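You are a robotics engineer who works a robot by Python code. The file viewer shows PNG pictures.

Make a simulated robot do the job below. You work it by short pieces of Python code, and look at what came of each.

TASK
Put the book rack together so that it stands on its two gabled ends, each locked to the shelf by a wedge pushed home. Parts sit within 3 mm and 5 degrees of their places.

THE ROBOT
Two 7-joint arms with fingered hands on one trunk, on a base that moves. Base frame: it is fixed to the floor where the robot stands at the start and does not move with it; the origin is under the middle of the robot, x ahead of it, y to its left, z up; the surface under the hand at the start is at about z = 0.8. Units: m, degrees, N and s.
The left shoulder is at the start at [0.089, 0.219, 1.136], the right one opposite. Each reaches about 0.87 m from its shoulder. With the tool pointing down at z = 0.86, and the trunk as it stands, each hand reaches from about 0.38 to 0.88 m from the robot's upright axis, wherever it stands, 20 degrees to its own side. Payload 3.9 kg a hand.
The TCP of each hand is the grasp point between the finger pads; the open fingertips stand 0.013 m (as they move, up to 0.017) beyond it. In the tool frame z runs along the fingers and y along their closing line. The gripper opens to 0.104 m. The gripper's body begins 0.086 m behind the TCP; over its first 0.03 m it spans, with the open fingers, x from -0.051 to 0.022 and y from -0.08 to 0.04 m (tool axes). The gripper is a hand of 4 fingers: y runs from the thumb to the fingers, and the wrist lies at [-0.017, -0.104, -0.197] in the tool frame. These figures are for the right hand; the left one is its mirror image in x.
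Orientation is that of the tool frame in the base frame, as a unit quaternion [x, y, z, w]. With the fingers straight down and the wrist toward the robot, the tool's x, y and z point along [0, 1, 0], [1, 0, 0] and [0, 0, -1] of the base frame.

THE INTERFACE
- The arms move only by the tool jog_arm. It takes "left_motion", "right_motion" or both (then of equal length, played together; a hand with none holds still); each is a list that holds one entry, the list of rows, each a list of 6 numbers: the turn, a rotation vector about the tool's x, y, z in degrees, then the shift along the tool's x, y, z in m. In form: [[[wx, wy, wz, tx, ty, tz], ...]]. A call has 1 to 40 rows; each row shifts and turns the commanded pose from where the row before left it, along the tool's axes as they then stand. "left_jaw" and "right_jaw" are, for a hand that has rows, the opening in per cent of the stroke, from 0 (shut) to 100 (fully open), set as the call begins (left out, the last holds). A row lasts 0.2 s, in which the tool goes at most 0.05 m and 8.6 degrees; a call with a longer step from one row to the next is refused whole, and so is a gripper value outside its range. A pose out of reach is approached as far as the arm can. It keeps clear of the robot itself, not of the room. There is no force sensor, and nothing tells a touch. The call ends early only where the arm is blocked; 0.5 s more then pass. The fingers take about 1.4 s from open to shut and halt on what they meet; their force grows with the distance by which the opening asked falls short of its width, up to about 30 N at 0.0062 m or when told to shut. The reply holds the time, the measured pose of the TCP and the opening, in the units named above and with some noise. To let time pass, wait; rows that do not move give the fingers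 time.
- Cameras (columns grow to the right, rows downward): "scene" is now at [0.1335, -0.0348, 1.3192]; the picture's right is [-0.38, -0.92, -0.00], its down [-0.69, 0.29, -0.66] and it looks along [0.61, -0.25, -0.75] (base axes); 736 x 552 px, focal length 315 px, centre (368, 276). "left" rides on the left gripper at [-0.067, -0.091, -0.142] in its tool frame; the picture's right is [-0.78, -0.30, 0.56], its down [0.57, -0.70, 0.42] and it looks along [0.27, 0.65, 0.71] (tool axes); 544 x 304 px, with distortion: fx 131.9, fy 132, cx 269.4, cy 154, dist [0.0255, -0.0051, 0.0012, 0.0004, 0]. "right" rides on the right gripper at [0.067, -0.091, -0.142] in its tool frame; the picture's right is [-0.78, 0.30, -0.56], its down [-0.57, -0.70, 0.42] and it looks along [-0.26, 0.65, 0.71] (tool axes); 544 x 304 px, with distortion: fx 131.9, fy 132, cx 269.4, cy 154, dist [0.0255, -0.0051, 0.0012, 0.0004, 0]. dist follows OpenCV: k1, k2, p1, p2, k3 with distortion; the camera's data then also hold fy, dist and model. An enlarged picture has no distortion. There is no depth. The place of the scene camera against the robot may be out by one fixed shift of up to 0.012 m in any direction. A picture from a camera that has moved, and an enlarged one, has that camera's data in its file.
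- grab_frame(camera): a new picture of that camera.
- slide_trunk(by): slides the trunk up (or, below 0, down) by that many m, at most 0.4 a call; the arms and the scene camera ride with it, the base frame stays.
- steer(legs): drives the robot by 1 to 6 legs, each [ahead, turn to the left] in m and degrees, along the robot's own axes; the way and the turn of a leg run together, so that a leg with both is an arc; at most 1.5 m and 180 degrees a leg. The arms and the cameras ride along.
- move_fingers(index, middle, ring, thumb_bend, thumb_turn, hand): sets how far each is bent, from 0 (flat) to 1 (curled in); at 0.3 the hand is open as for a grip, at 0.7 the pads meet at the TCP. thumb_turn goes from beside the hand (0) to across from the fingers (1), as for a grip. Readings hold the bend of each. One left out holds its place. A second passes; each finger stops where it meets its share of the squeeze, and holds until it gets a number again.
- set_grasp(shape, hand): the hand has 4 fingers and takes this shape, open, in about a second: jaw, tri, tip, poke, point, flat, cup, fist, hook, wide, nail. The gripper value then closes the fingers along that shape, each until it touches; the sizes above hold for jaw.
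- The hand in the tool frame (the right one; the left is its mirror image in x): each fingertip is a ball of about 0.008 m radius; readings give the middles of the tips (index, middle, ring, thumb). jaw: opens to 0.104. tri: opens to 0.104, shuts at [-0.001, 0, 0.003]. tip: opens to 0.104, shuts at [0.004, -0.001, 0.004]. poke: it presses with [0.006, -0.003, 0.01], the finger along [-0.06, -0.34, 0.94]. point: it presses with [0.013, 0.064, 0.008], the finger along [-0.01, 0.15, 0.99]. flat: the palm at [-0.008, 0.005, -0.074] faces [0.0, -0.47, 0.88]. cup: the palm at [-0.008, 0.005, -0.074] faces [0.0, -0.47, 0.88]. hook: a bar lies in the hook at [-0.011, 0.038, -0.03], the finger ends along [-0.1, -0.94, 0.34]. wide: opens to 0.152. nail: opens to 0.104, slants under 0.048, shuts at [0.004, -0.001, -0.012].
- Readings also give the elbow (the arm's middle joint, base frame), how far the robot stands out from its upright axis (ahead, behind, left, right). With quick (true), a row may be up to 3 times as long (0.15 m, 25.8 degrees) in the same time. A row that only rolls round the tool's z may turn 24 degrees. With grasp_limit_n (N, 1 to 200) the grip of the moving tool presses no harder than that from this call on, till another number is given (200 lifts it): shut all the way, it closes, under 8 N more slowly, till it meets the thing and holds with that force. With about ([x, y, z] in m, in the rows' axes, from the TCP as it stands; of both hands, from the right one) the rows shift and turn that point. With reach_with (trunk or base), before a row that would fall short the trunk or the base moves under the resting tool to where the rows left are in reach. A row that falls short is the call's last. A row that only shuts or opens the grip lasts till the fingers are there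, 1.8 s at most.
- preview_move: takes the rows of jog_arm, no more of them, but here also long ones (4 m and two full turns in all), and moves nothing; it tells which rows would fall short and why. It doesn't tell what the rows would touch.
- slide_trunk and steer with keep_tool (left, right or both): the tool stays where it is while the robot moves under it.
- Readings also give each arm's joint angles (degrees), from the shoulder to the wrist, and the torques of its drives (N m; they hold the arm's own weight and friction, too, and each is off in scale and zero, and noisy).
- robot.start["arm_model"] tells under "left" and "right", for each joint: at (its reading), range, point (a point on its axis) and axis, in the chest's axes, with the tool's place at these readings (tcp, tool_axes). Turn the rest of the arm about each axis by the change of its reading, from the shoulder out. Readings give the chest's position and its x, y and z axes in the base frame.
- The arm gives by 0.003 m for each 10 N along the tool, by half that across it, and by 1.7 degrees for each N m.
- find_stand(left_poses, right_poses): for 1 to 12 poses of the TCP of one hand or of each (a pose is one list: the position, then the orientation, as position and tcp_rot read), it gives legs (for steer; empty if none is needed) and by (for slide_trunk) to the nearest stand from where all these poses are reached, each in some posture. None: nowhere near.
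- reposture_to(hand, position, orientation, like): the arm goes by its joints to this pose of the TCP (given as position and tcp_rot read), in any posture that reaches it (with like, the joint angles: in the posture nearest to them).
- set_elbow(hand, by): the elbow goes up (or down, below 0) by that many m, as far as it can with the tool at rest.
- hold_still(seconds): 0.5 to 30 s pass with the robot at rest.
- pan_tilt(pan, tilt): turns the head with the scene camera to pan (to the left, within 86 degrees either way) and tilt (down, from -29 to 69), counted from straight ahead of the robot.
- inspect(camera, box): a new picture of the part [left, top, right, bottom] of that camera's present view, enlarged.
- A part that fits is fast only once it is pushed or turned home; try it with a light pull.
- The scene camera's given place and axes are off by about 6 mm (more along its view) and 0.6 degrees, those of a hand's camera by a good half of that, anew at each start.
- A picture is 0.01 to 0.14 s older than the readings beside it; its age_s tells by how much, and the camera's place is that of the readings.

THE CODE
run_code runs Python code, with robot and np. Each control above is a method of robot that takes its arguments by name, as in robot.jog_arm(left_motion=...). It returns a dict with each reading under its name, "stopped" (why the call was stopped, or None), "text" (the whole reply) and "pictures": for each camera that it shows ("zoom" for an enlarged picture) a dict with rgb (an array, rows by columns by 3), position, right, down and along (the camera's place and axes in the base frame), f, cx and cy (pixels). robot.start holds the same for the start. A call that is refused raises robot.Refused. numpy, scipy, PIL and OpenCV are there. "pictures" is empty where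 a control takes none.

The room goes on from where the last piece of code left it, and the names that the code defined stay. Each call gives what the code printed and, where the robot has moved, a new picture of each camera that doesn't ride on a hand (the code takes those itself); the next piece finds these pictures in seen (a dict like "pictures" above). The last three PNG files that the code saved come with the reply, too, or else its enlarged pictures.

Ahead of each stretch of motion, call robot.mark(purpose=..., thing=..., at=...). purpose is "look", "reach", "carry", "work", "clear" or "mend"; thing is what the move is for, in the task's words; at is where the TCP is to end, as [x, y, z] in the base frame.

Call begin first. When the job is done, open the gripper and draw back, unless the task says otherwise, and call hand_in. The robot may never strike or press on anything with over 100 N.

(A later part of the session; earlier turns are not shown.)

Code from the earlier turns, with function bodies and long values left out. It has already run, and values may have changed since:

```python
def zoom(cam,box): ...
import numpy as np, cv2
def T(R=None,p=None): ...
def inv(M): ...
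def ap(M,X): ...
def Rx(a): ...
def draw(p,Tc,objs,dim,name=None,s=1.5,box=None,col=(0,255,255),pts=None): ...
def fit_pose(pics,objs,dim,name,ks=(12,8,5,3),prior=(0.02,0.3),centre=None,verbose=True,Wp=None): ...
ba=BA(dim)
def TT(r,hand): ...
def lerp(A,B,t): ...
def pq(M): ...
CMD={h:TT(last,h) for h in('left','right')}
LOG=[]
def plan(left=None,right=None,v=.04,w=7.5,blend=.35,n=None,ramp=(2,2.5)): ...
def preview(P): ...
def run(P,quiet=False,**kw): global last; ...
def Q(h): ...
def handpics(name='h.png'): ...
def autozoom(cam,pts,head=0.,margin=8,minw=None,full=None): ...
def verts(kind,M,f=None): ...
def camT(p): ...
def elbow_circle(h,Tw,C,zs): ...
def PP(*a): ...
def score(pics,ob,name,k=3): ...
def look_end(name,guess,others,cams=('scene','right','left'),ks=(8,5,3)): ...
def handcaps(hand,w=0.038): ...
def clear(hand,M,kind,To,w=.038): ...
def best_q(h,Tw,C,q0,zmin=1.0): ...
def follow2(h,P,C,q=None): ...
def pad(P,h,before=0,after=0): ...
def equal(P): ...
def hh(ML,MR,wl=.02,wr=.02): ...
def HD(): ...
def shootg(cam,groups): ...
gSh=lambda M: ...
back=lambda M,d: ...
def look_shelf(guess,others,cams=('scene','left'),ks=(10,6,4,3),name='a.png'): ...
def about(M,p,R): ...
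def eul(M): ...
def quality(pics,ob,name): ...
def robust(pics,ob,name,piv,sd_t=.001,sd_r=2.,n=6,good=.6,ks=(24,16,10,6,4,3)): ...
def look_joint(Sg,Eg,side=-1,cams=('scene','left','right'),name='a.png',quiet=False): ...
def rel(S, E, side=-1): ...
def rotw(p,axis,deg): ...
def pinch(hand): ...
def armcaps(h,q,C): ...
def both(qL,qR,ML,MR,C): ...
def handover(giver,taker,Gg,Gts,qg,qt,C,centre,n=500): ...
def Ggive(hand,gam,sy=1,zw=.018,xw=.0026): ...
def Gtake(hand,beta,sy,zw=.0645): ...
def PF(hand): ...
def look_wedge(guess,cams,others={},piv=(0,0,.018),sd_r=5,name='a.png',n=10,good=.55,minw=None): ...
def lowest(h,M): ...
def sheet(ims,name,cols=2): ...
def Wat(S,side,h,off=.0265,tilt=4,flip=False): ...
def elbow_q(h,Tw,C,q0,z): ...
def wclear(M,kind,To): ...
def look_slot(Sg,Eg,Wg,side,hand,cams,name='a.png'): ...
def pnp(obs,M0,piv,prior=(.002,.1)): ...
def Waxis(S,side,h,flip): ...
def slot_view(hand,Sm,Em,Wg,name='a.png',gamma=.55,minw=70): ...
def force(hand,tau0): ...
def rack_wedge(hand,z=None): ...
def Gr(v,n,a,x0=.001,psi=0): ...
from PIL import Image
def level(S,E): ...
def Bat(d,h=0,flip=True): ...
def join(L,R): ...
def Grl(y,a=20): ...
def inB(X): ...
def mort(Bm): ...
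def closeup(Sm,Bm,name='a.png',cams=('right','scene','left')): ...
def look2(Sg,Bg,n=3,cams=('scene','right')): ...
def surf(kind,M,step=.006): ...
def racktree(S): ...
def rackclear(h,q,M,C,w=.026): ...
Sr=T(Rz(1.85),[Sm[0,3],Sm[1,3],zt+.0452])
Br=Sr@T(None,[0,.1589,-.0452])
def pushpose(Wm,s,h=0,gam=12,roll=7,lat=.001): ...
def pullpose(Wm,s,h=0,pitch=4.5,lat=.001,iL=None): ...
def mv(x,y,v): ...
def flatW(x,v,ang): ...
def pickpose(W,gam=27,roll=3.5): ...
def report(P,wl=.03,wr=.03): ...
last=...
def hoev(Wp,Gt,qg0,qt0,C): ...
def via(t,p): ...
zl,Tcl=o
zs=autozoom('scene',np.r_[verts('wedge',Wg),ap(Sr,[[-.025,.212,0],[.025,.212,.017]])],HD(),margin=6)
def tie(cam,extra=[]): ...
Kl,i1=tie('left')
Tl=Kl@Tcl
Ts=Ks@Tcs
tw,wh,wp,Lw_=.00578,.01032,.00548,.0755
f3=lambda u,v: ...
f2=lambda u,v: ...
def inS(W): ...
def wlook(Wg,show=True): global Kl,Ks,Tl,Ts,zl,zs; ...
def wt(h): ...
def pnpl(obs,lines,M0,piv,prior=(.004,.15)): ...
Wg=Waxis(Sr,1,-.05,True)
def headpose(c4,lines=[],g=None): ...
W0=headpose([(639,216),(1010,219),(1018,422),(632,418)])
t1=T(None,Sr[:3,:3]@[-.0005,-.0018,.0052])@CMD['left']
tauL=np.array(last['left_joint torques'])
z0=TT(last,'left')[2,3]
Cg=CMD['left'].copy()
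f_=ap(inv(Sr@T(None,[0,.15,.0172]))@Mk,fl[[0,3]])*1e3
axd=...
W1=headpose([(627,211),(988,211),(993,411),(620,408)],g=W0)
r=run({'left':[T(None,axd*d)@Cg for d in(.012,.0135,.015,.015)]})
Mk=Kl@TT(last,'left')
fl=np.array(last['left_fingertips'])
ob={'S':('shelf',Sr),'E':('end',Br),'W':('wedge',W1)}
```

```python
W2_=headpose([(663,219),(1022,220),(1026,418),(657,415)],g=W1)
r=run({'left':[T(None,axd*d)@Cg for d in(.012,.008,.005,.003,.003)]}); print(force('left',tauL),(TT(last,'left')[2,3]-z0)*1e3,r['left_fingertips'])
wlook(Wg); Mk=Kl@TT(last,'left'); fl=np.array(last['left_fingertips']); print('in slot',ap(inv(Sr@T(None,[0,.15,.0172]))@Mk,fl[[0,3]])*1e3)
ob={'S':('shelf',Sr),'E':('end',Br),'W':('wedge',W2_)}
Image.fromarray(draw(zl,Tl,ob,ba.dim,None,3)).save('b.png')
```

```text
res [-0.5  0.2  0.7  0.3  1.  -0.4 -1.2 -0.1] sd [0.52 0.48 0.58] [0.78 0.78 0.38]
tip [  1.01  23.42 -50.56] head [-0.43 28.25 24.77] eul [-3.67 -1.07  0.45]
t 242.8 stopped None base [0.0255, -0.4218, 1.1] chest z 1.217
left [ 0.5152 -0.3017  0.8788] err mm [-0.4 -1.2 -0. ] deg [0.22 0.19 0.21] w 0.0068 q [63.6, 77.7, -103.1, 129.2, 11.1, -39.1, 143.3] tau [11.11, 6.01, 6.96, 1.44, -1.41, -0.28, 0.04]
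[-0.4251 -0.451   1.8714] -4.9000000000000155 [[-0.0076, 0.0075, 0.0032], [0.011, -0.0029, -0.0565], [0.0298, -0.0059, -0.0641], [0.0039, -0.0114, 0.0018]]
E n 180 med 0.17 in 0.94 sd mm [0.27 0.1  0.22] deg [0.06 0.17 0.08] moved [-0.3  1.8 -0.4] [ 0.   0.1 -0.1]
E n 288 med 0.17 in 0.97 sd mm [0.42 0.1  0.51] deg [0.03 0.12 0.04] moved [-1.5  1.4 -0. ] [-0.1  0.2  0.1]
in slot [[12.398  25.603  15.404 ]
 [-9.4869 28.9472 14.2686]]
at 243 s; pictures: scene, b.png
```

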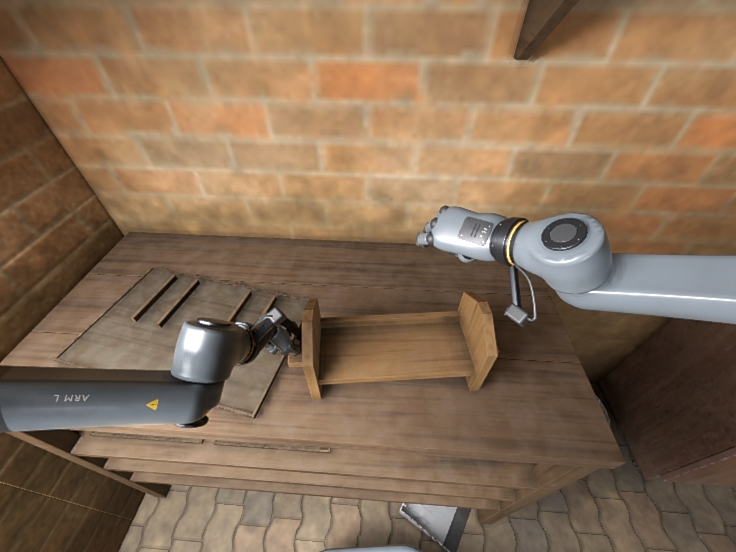

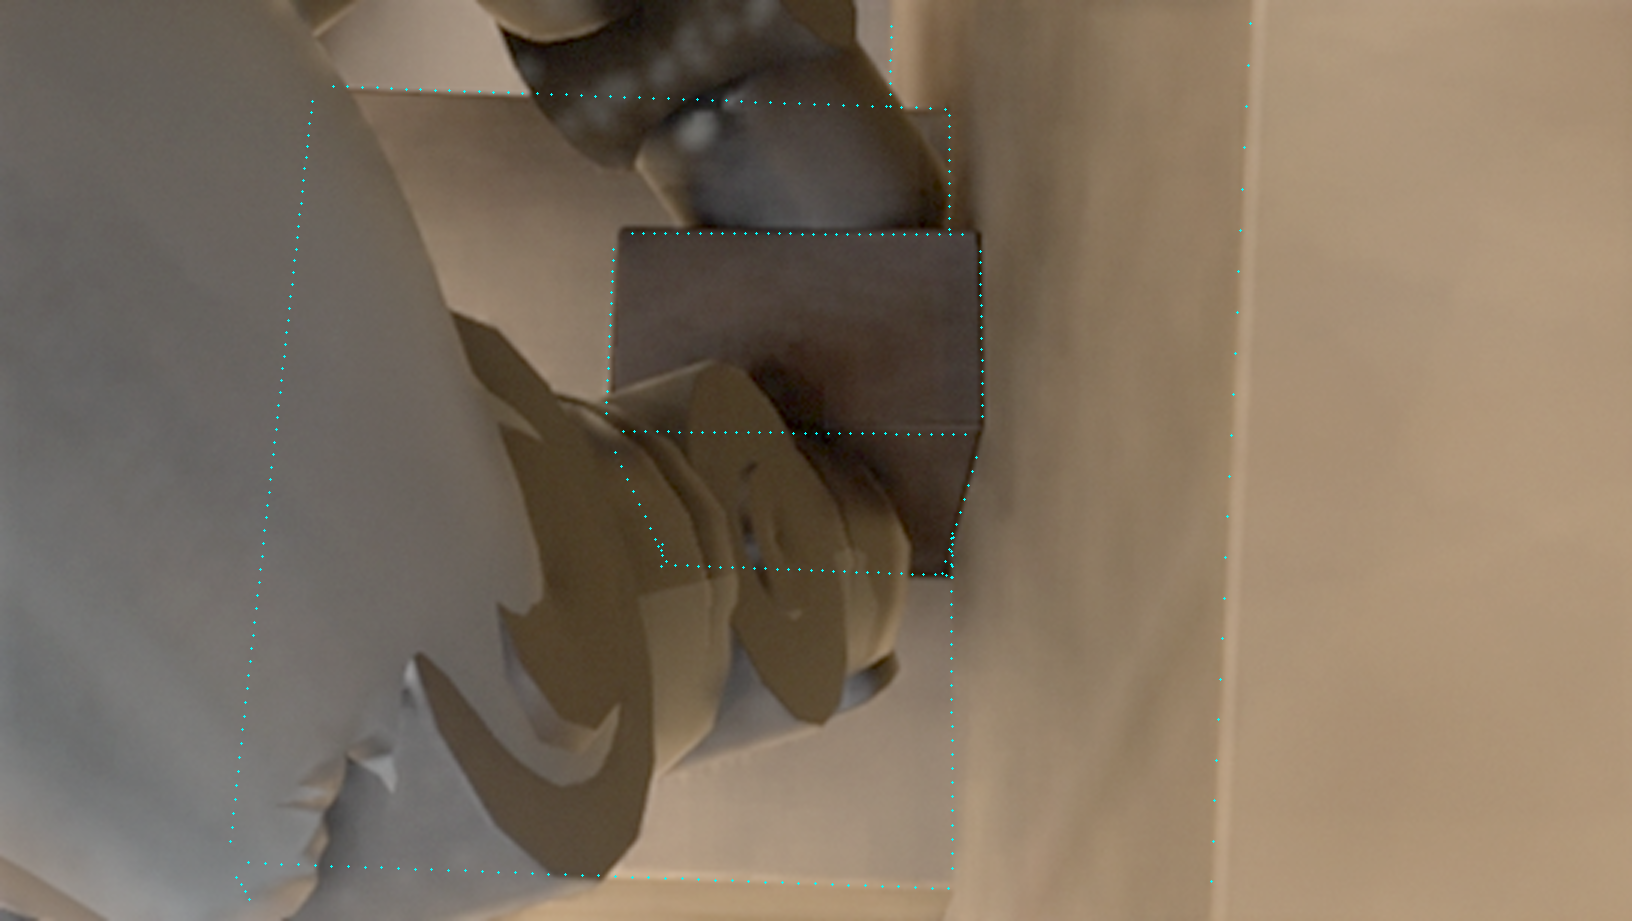

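```python
a1=T(None,[0,.008,.012])@CMD['left']; a2=T(None,[0,.05,.045])@CMD['left']
fin=T(Rx(14)@CMD['left'][:3,:3],[.52,-.15,.985])
P=plan(left=[a1,a2,fin],v=.03,w=6,ramp=(2.5,2.5))
print([round(clear('left',m,'wedge',W2_,.024)*1e3,1) for m in P['left']],[round(clear('left',m,'end',Br,.024)*1e3,1) for m in P['left']])
pv=preview(P)
robot.mark(purpose='clear',thing='second wedge',at=[float(x) for x in fin[:3,3]])
r=run({'left':[T(None,axd*.0045)@Cg]},left_jaw=22)
if 'every row is in reach' in pv:
    P=plan(left=[a1,a2,fin],v=.03,w=6,ramp=(2.5,2.5)); r=run(P)
handpics()
```

```text
[np.float64(1.5), np.float64(2.3), np.float64(17.9), np.float64(38.1), np.float64(54.4), np.float64(76.6), np.float64(97.8), np.float64(111.1), np.float64(115.6)] [np.float64(3.1), np.float64(14.6), np.float64(35.9), np.float64(59.1), np.float64(83.3), np.float64(107.5), np.float64(130.6), np.float64(144.0), np.float64(146.5)]
{'left': 9} every row is in reach
left fingertips at the last pose, as now bent (base frame): [[0.528, -0.154, 0.985], [0.509, -0.121, 1.036], [0.5, -0.104, 1.036], [0.507, -0.152, 0.984]]
t 243.5 stopped None base [0.0255, -0.4218, 1.2] chest z 1.2173
left [ 0.5153 -0.3012  0.8791] err mm [-0.4 -0.6  1.8] deg [ 0.23  0.12 -0.03] w 0.0117 q [63.6, 77.6, -103.1, 129.1, 11.2, -38.9, 143.1] tau [10.5, 5.37, 6.32, 1.4, -1.24, 0.03, 0.17]
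t 245.9 stopped None base [0.0255, -0.4218, 1.1] chest z 1.2271
left [ 0.5169 -0.1507  0.9877] err mm [-3.1 -0.7  2.7] deg [-0.01  0.09  0.04] w 0.022 q [77.9, 105.3, -102.8, 139.4, 43.7, -40.0, 104.7] tau [8.49, 2.93, 7.29, -0.75, -1.2, 0.28, 0.23]
at 246 s; pictures: scene, h.png
```

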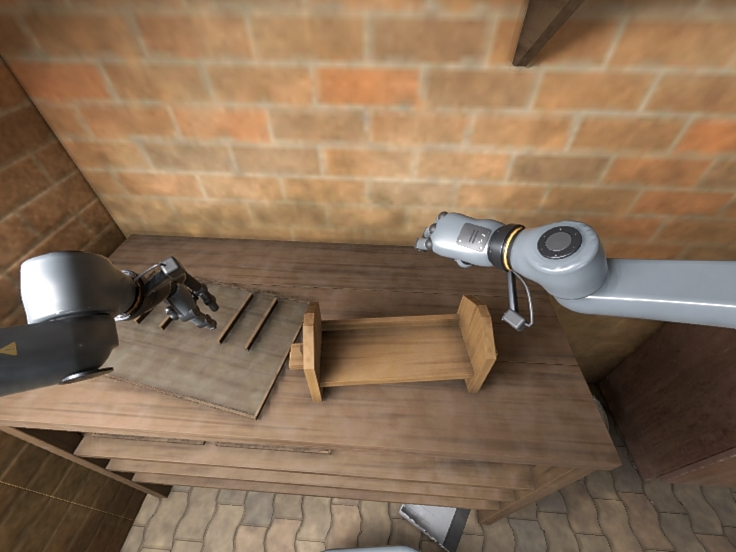

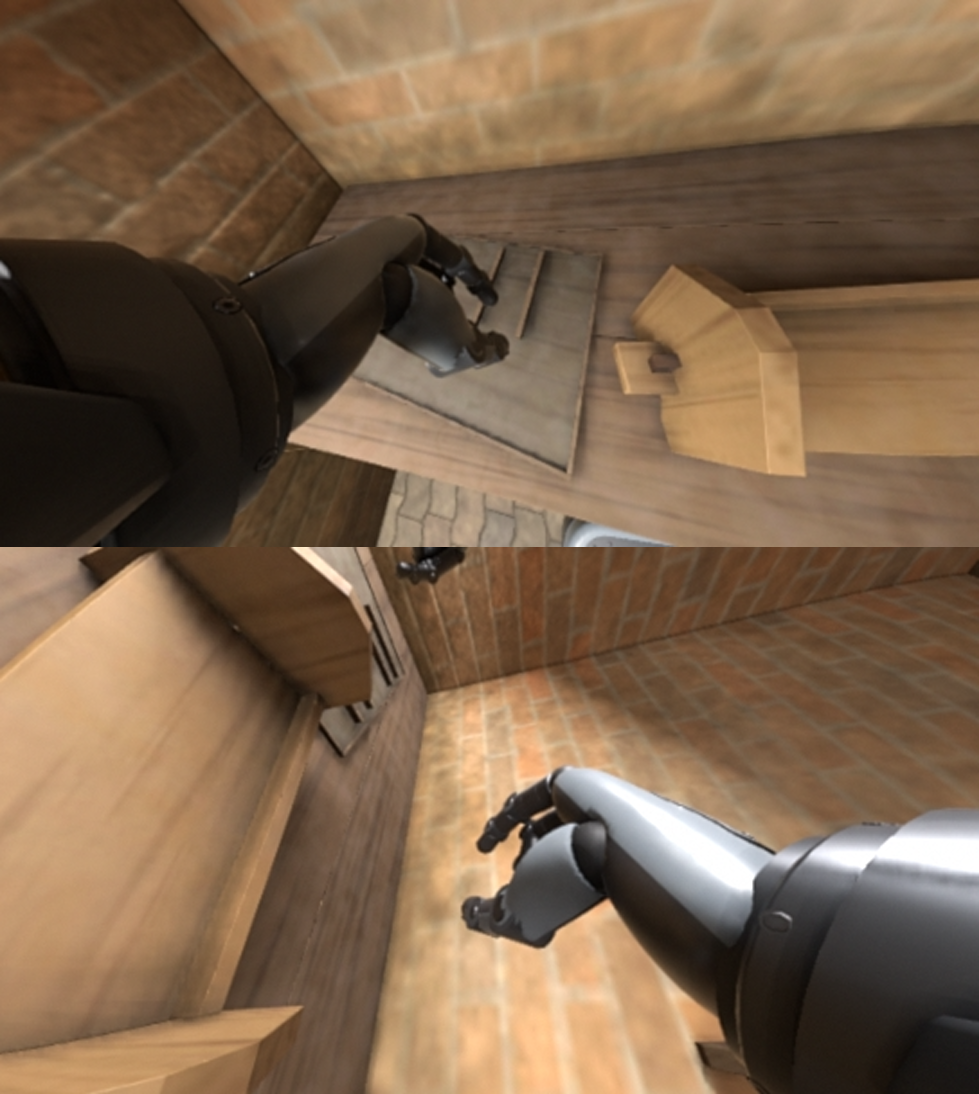

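```python
Sg=T(None,[0,.0015,0])@Sr; Bg=Sg@T(None,[0,.1589,-.0452]); Ag=Sg@T(None,[0,-.1589,-.0452]); Wg=T(None,[0,.0015,0])@W2_
G={'scene':[verts('end',Bg),verts('end',Ag),verts('shelf',Sg,lambda V:V[:,1]>.1),verts('shelf',Sg,lambda V:(abs(V[:,1])<.16)&(V[:,1]<0))],'left':[verts('end',Bg),np.r_[verts('wedge',Wg),verts('shelf',Sg,lambda V:V[:,1]>.16)]],'right':[verts('end',Bg)]}
pics=PP(*[(c,shootg(c,g)) for c,g in G.items()])
ob={'S':('shelf',Sg),'B':('end',Bg),'A':('end',Ag),'W':('wedge',Wg)}
for n in 'SBA': ob[n]=(ob[n][0],fit_pose(pics,ob,ba.dim,n,ks=(8,5,3),prior=(.002,.02)))
rel(ob['S'][1],ob['B'][1],1); rel(ob['S'][1],ob['A'][1],-1)
zl=autozoom('left',np.r_[verts('wedge',Wg),verts('shelf',Sg,lambda V:V[:,1]>.16)],HD(),minw=70); zl['rgb']=((zl['rgb']/255.)**.6*255).astype(np.uint8)
Br0=Br; Br=Bg; Sr0=Sr; Sr=Sg
Kl,_=tie('left'); Tl=Kl@ba.camtrue('left',zl,HD())
Image.fromarray(draw(zl,Tl,{'S':('shelf',Sg),'B':('end',Bg),'W':('wedge',Wg)},ba.dim,None,3)).save('b.png')
sheet([draw(p,Tc,ob,ba.dim,None,1.0) for p,Tc in pics],'a.png')
zz=zoom('right',[0,200,200,304]); Image.fromarray(((zz['rgb']/255.)**.6*255).astype(np.uint8)).resize((1088,int(1088*zz['rgb'].shape[0]/zz['rgb'].shape[1]))).save('c.png'); print(zz['position'])
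```

```text
S n 934 med 0.35 in 0.91 sd mm [0.06 0.06 0.1 ] deg [0.05 0.05 0.03] moved [-0.   0.  -1.1] [-0.2 -0.5 -0. ]
B n 497 med 0.45 in 0.92 sd mm [0.08 0.05 0.09] deg [0.03 0.06 0.05] moved [ 0.   0.  -1.4] [-0.2 -0.1 -0.1]
A n 307 med 0.29 in 1.0 sd mm [0.29 0.19 0.43] deg [0.05 0.08 0.05] moved [-1.1  0.4  0.2] [-0.   0.   0.1]
tip mm [-0.01 53.11 -1.06] axis at mid mortise [ 0.05  0.   -0.98] shelf vs end pitch,roll,yaw [-0.08 -0.36  0.06] | end [-0.16 -0.1   1.76] feet [-1.51 -1.26] shelf [-0.24 -0.46  1.81] shoulder gap [-0.05 -0.17]
tip mm [  0.83 -53.43  -0.97] axis at mid mortise [ 0.94  0.   -1.19] shelf vs end pitch,roll,yaw [-0.23 -0.5  -0.12] | end [-0.02  0.05  1.94] feet [0.26 0.13] shelf [-0.24 -0.46  1.81] shoulder gap [-0.3  -0.55]
E n 213 med 0.2 in 0.97 sd mm [0.1  0.17 0.32] deg [0.08 0.07 0.07] moved [ 0.4 -0.1 -0.9] [-0.2  0.1 -0.2]
[ 0.4276 -0.6121  1.0922]
at 246 s; pictures: b.png, a.png, c.png
```

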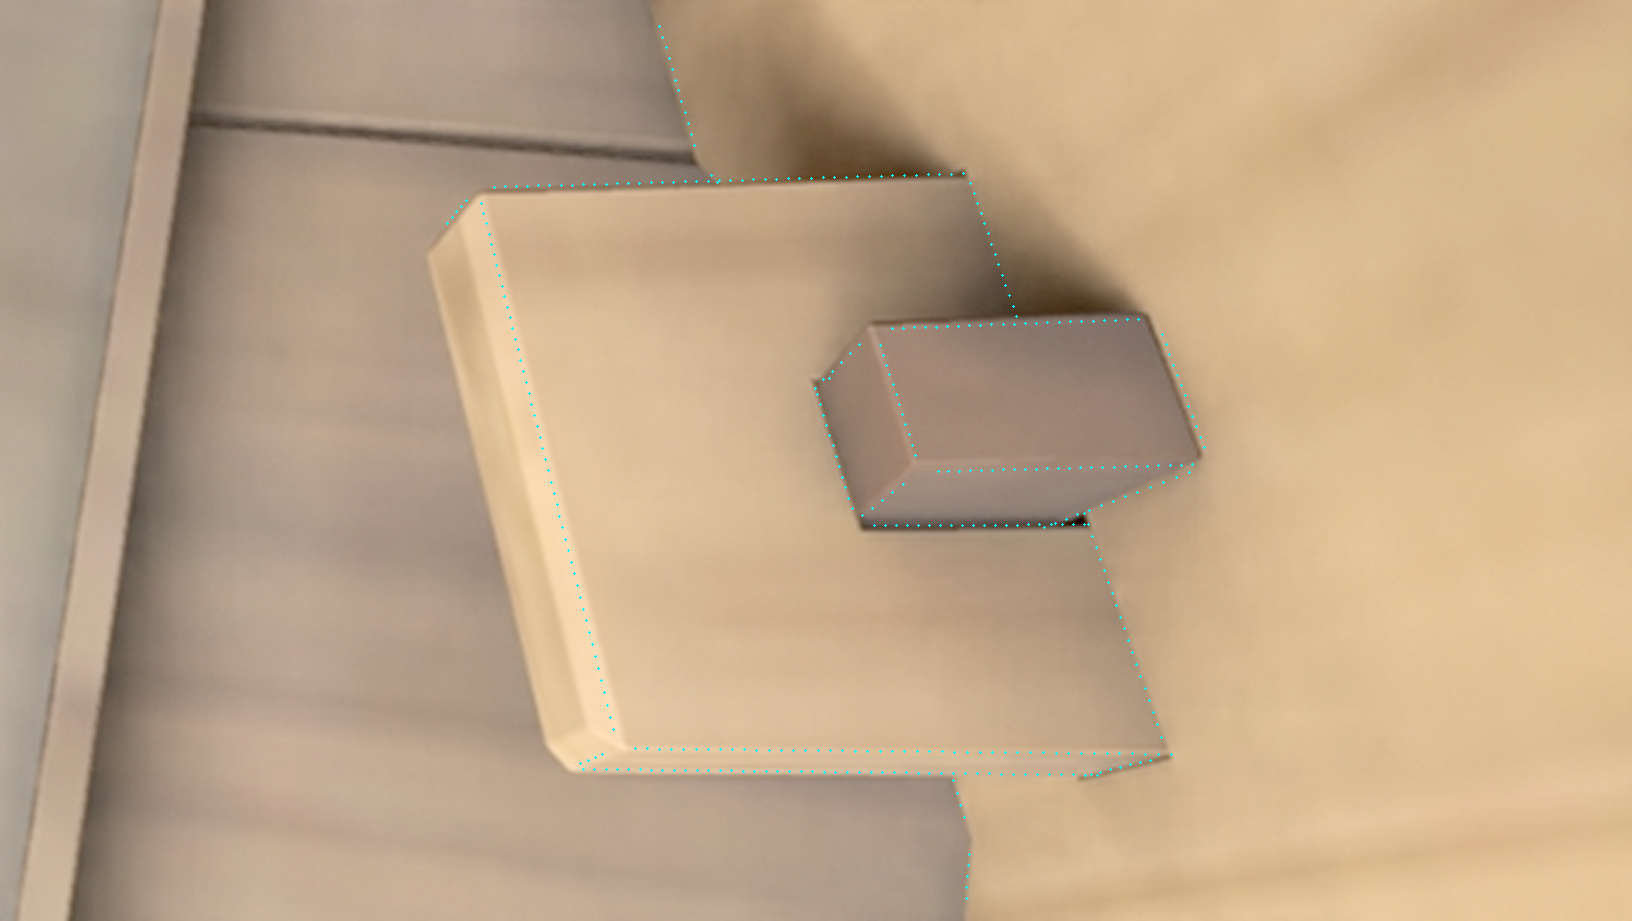

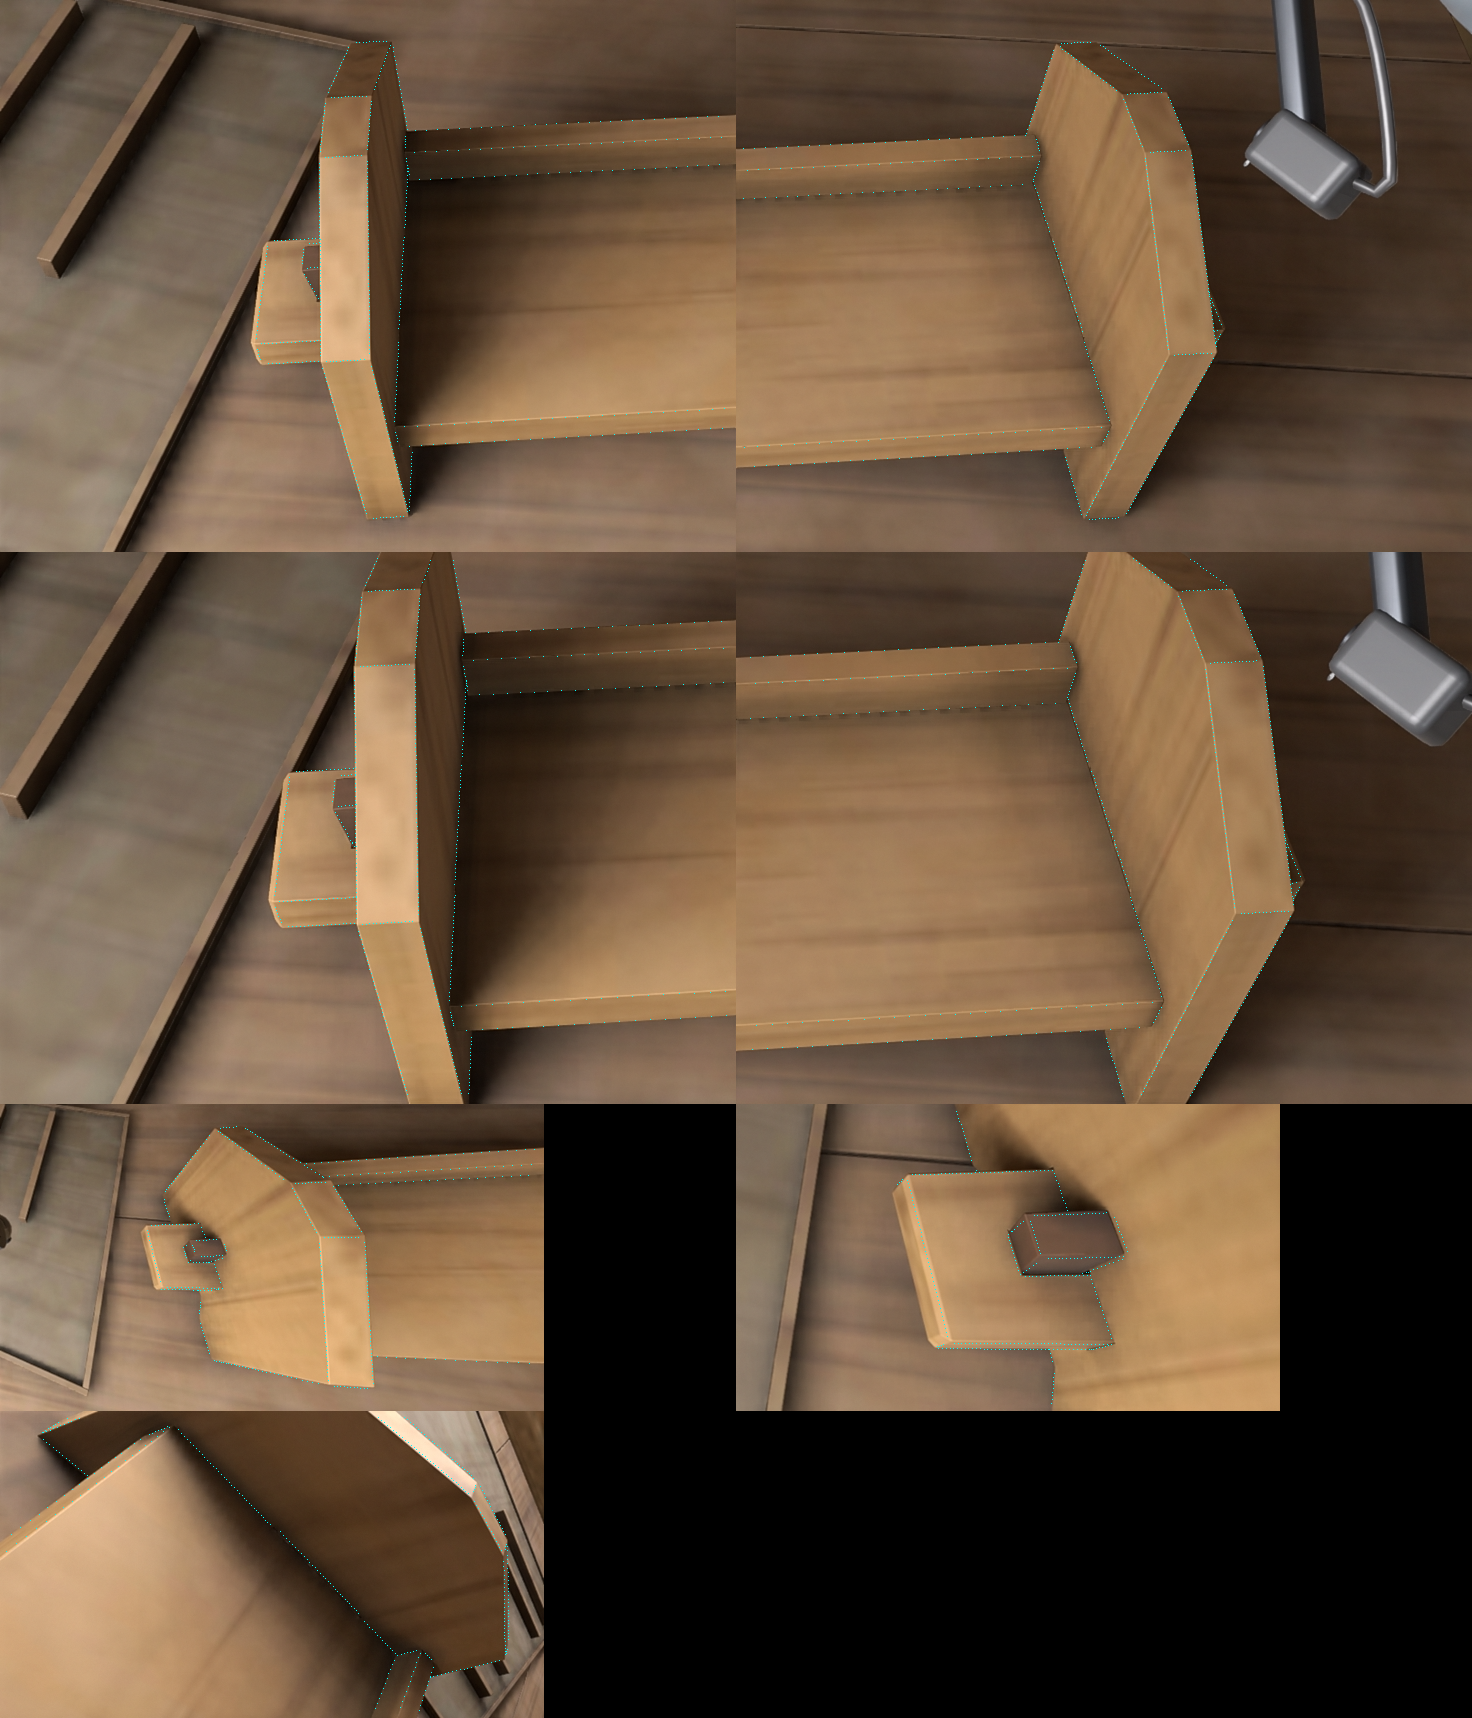

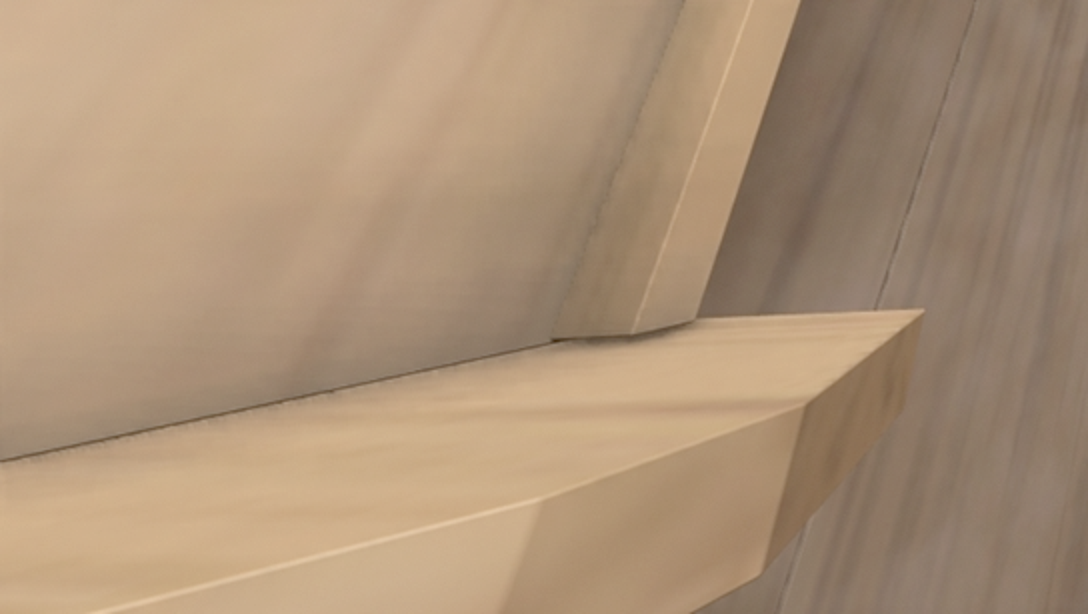

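```python
finR=T(Rx(10)@CMD['right'][:3,:3],[.60,-.73,1.07]); finL=T(None,[.02,.07,.03])@CMD['left']
Rr=plan(right=[finR],v=.035)['right']; Lr=plan(left=[finL],n=len(Rr))['left']
P=join(Lr,Rr); report(P,.1,.1); pv=preview(P)
if 'every row is in reach' in pv:
    robot.mark(purpose='clear',thing='book rack',at=[float(x) for x in finR[:3,3]])
    r=run(P,left_jaw=100,right_jaw=100)
    W1g=Waxis(Sg,-1,-.0506,True)
    pics=PP(('right',shootg('right',[verts('end',Ag),np.r_[verts('wedge',W1g),verts('shelf',Sg,lambda V:V[:,1]<-.16)]])))
    E=fit_pose(pics,{'S':('shelf',Sg),'A':('end',Ag),'W':('wedge',W1g)},ba.dim,'A',ks=(12,8,5,3),prior=(.002,.01)); K=Ag@inv(E)
    z=autozoom('right',np.r_[verts('wedge',W1g),verts('shelf',Sg,lambda V:V[:,1]<-.16)],HD(),minw=70); z['rgb']=((z['rgb']/255.)**.6*255).astype(np.uint8)
    Image.fromarray(draw(z,K@ba.camtrue('right',z,HD()),{'S':('shelf',Sg),'A':('end',Ag),'W':('wedge',W1g)},ba.dim,None,3)).save('b.png'); handpics()
```

```text
[ 0.6  -0.57  1.06] [ 0.52 -0.15  0.99] [164.  73.] [256. 142.] 317 314 [ 76  93 -98 123 -36 -11  84] [  78  105 -103  139   44  -40  105] 1.3 [0.14 0.08 1.31]
[ 0.6  -0.59  1.06] [ 0.52 -0.14  0.99] [167.  72.] [264. 151.] 318 343 [ 59  96 -78 120 -52  -3 100] [  78  106 -103  138   46  -39  102] 1.28 [0.14 0.08 1.32]
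[ 0.6  -0.62  1.06] [ 0.53 -0.13  1.  ] [174.  74.] [275. 163.] 321 382 [ 20  92 -36 116 -54   6  97] [  79  107 -102  137   49  -38   98] 1.23 [0.13 0.08 1.32]
[ 0.6  -0.65  1.07] [ 0.53 -0.11  1.  ] [186.  85.] [287. 176.] 322 423 [  4  86 -19 114 -49  12  87] [  80  108 -102  136   53  -37   95] 1.2 [0.13 0.08 1.32]
[ 0.6  -0.68  1.07] [ 0.53 -0.1   1.01] [201. 103.] [298. 188.] 322 463 [ -4  82  -9 111 -45  18  81] [  81  109 -102  135   56  -37   91] 1.18 [0.12 0.08 1.32]
[ 0.6  -0.71  1.07] [ 0.54 -0.09  1.01] [219. 123.] [309. 200.] 322 502 [ -8  78  -3 108 -43  24  77] [  82  110 -102  133   60  -37   88] 1.16 [0.12 0.08 1.32]
[ 0.6  -0.72  1.07] [ 0.54 -0.08  1.01] [231. 129.] [317. 208.] 322 527 [ -9  76  -1 106 -41  27  75] [  82  110 -102  133   62  -36   85] 1.16 [0.12 0.08 1.32]
[ 0.6  -0.73  1.07] [ 0.54 -0.08  1.01] [235. 131.] [319. 210.] 322 536 [-10  76   0 105 -41  28  75] [  82  110 -102  132   63  -36   85] 1.15 [0.12 0.08 1.32]
{'left': 8, 'right': 8} every row is in reach
left fingertips at the last pose, as now bent (base frame): [[0.558, -0.082, 1.013], [0.529, -0.056, 1.056], [0.518, -0.038, 1.057], [0.519, -0.09, 1.016]]
right fingertips at the last pose, as now bent (base frame): [[0.603, -0.704, 1.075], [0.571, -0.745, 1.108], [0.577, -0.759, 1.122], [0.592, -0.752, 1.057]]
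t 248.2 stopped None base [0.0255, -0.4218, 1.1] chest z 1.2271
left [ 0.5393 -0.0804  1.0171] err mm [-0.7 -0.4  2.1] deg [-0.11  0.16  0.02] w 0.0916 q [80.6, 110.7, -99.4, 132.4, 63.7, -36.7, 84.0] tau [8.22, 3.0, 7.45, -1.9, -1.34, 0.37, 0.29]
right [ 0.597  -0.7306  1.0709] err mm [-3.  -0.6  0.9] deg [-0.02 -0.13 -0.33] w 0.102 q [-11.6, 78.7, -0.5, 106.5, -35.1, 25.4, 70.6] tau [12.71, 12.91, 7.64, 3.4, 1.05, -0.29, 0.24]
A n 167 med 0.1 in 0.99 sd mm [0.12 0.15 0.24] deg [0.07 0.07 0.08] moved [ 0.1 -0.5 -0.6] [-0.1 -0.   0.2]
at 254 s; pictures: scene, b.png, h.png
```

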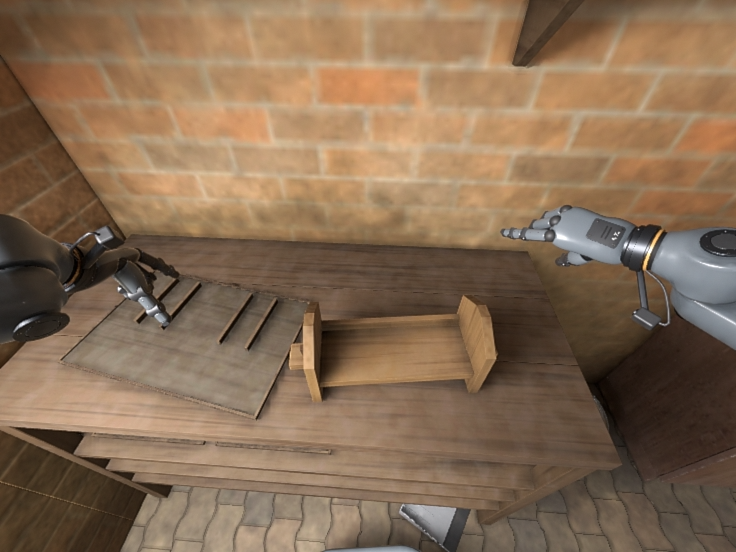

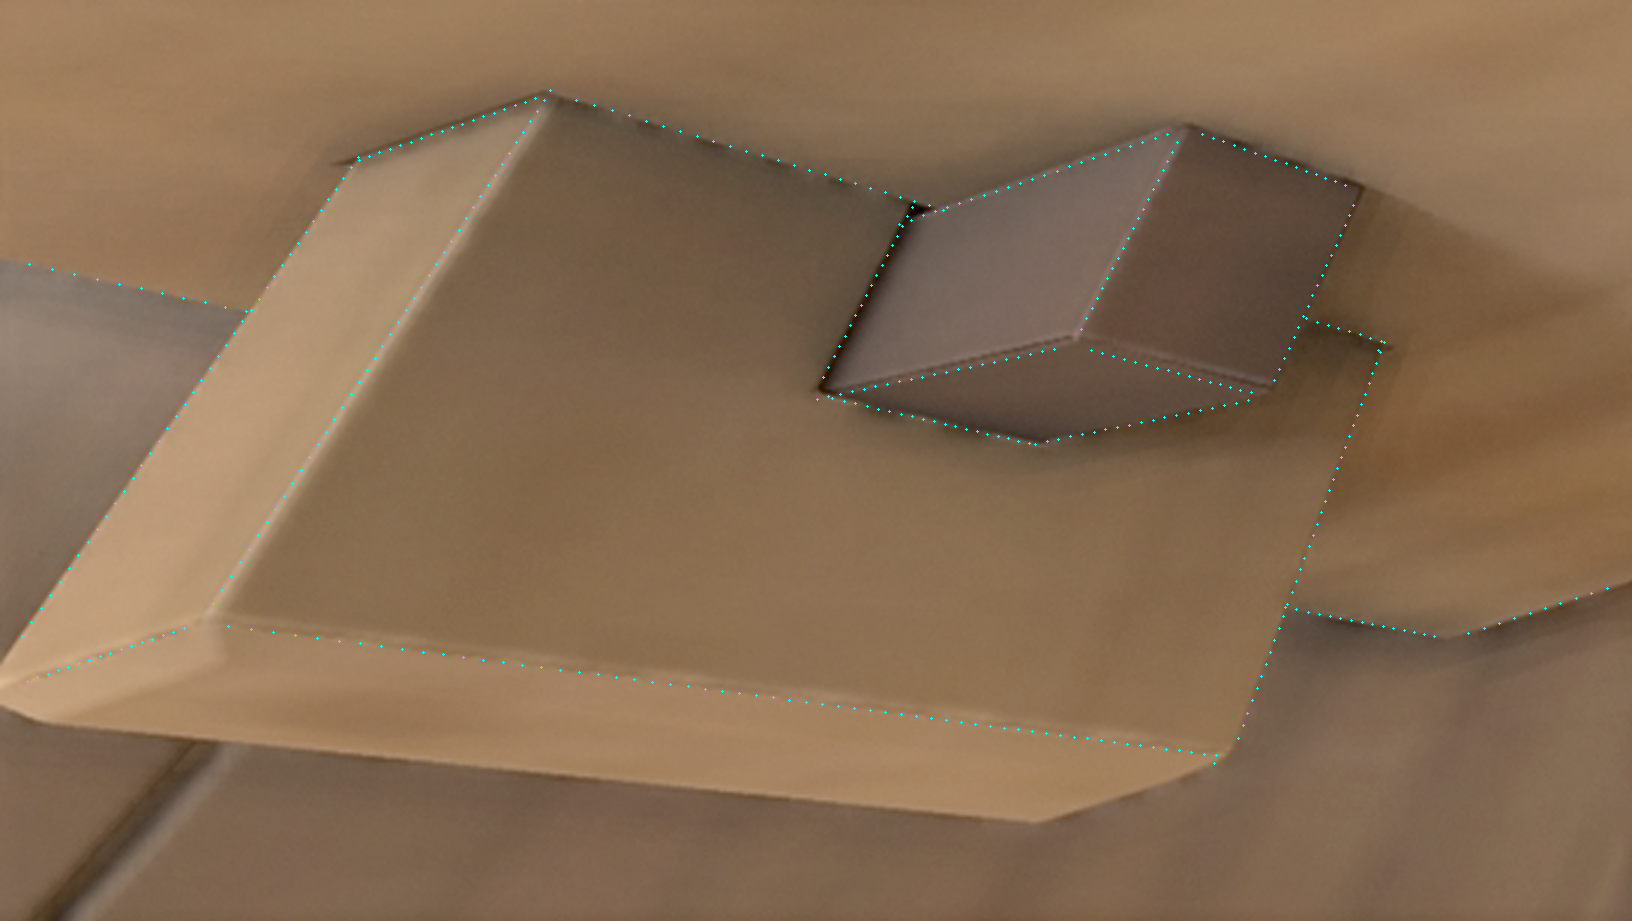

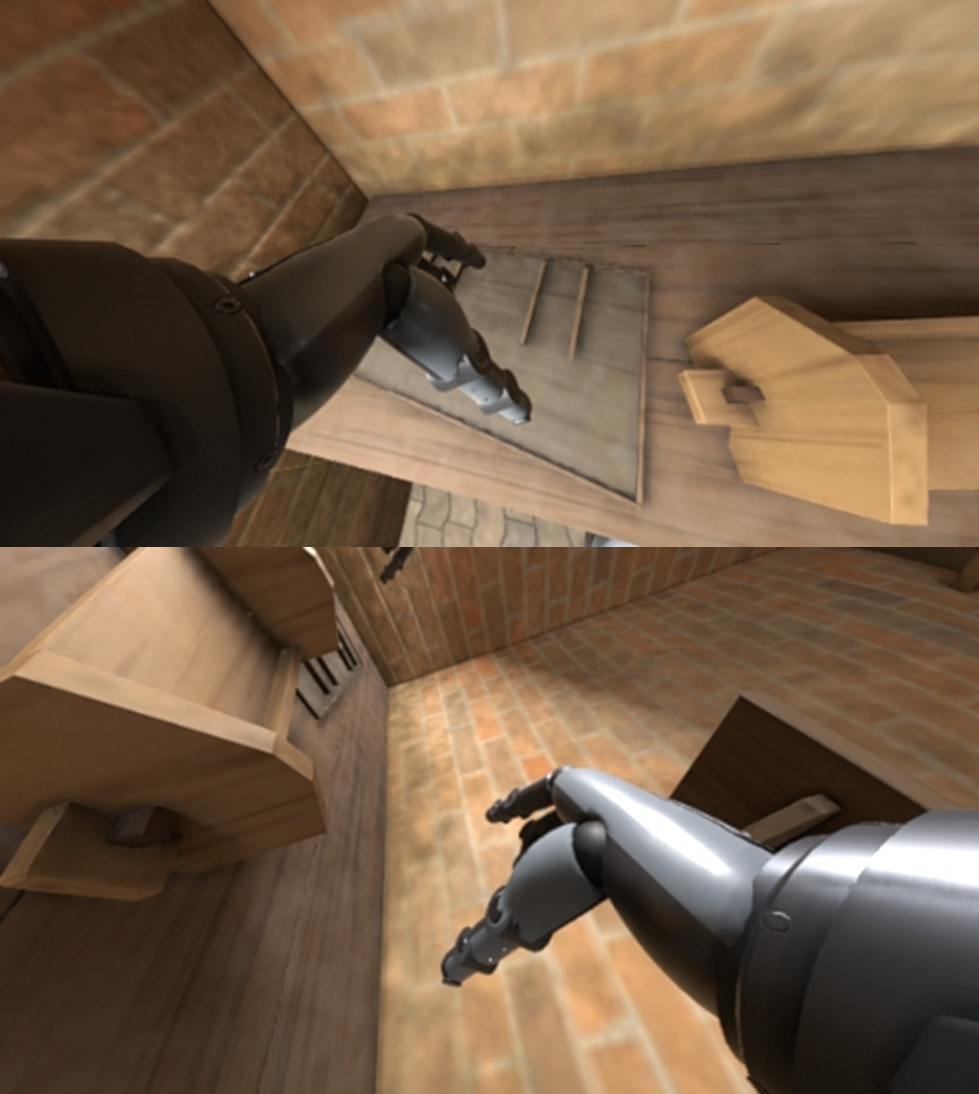

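Request:
hand_in()

```text
Handed in.
```

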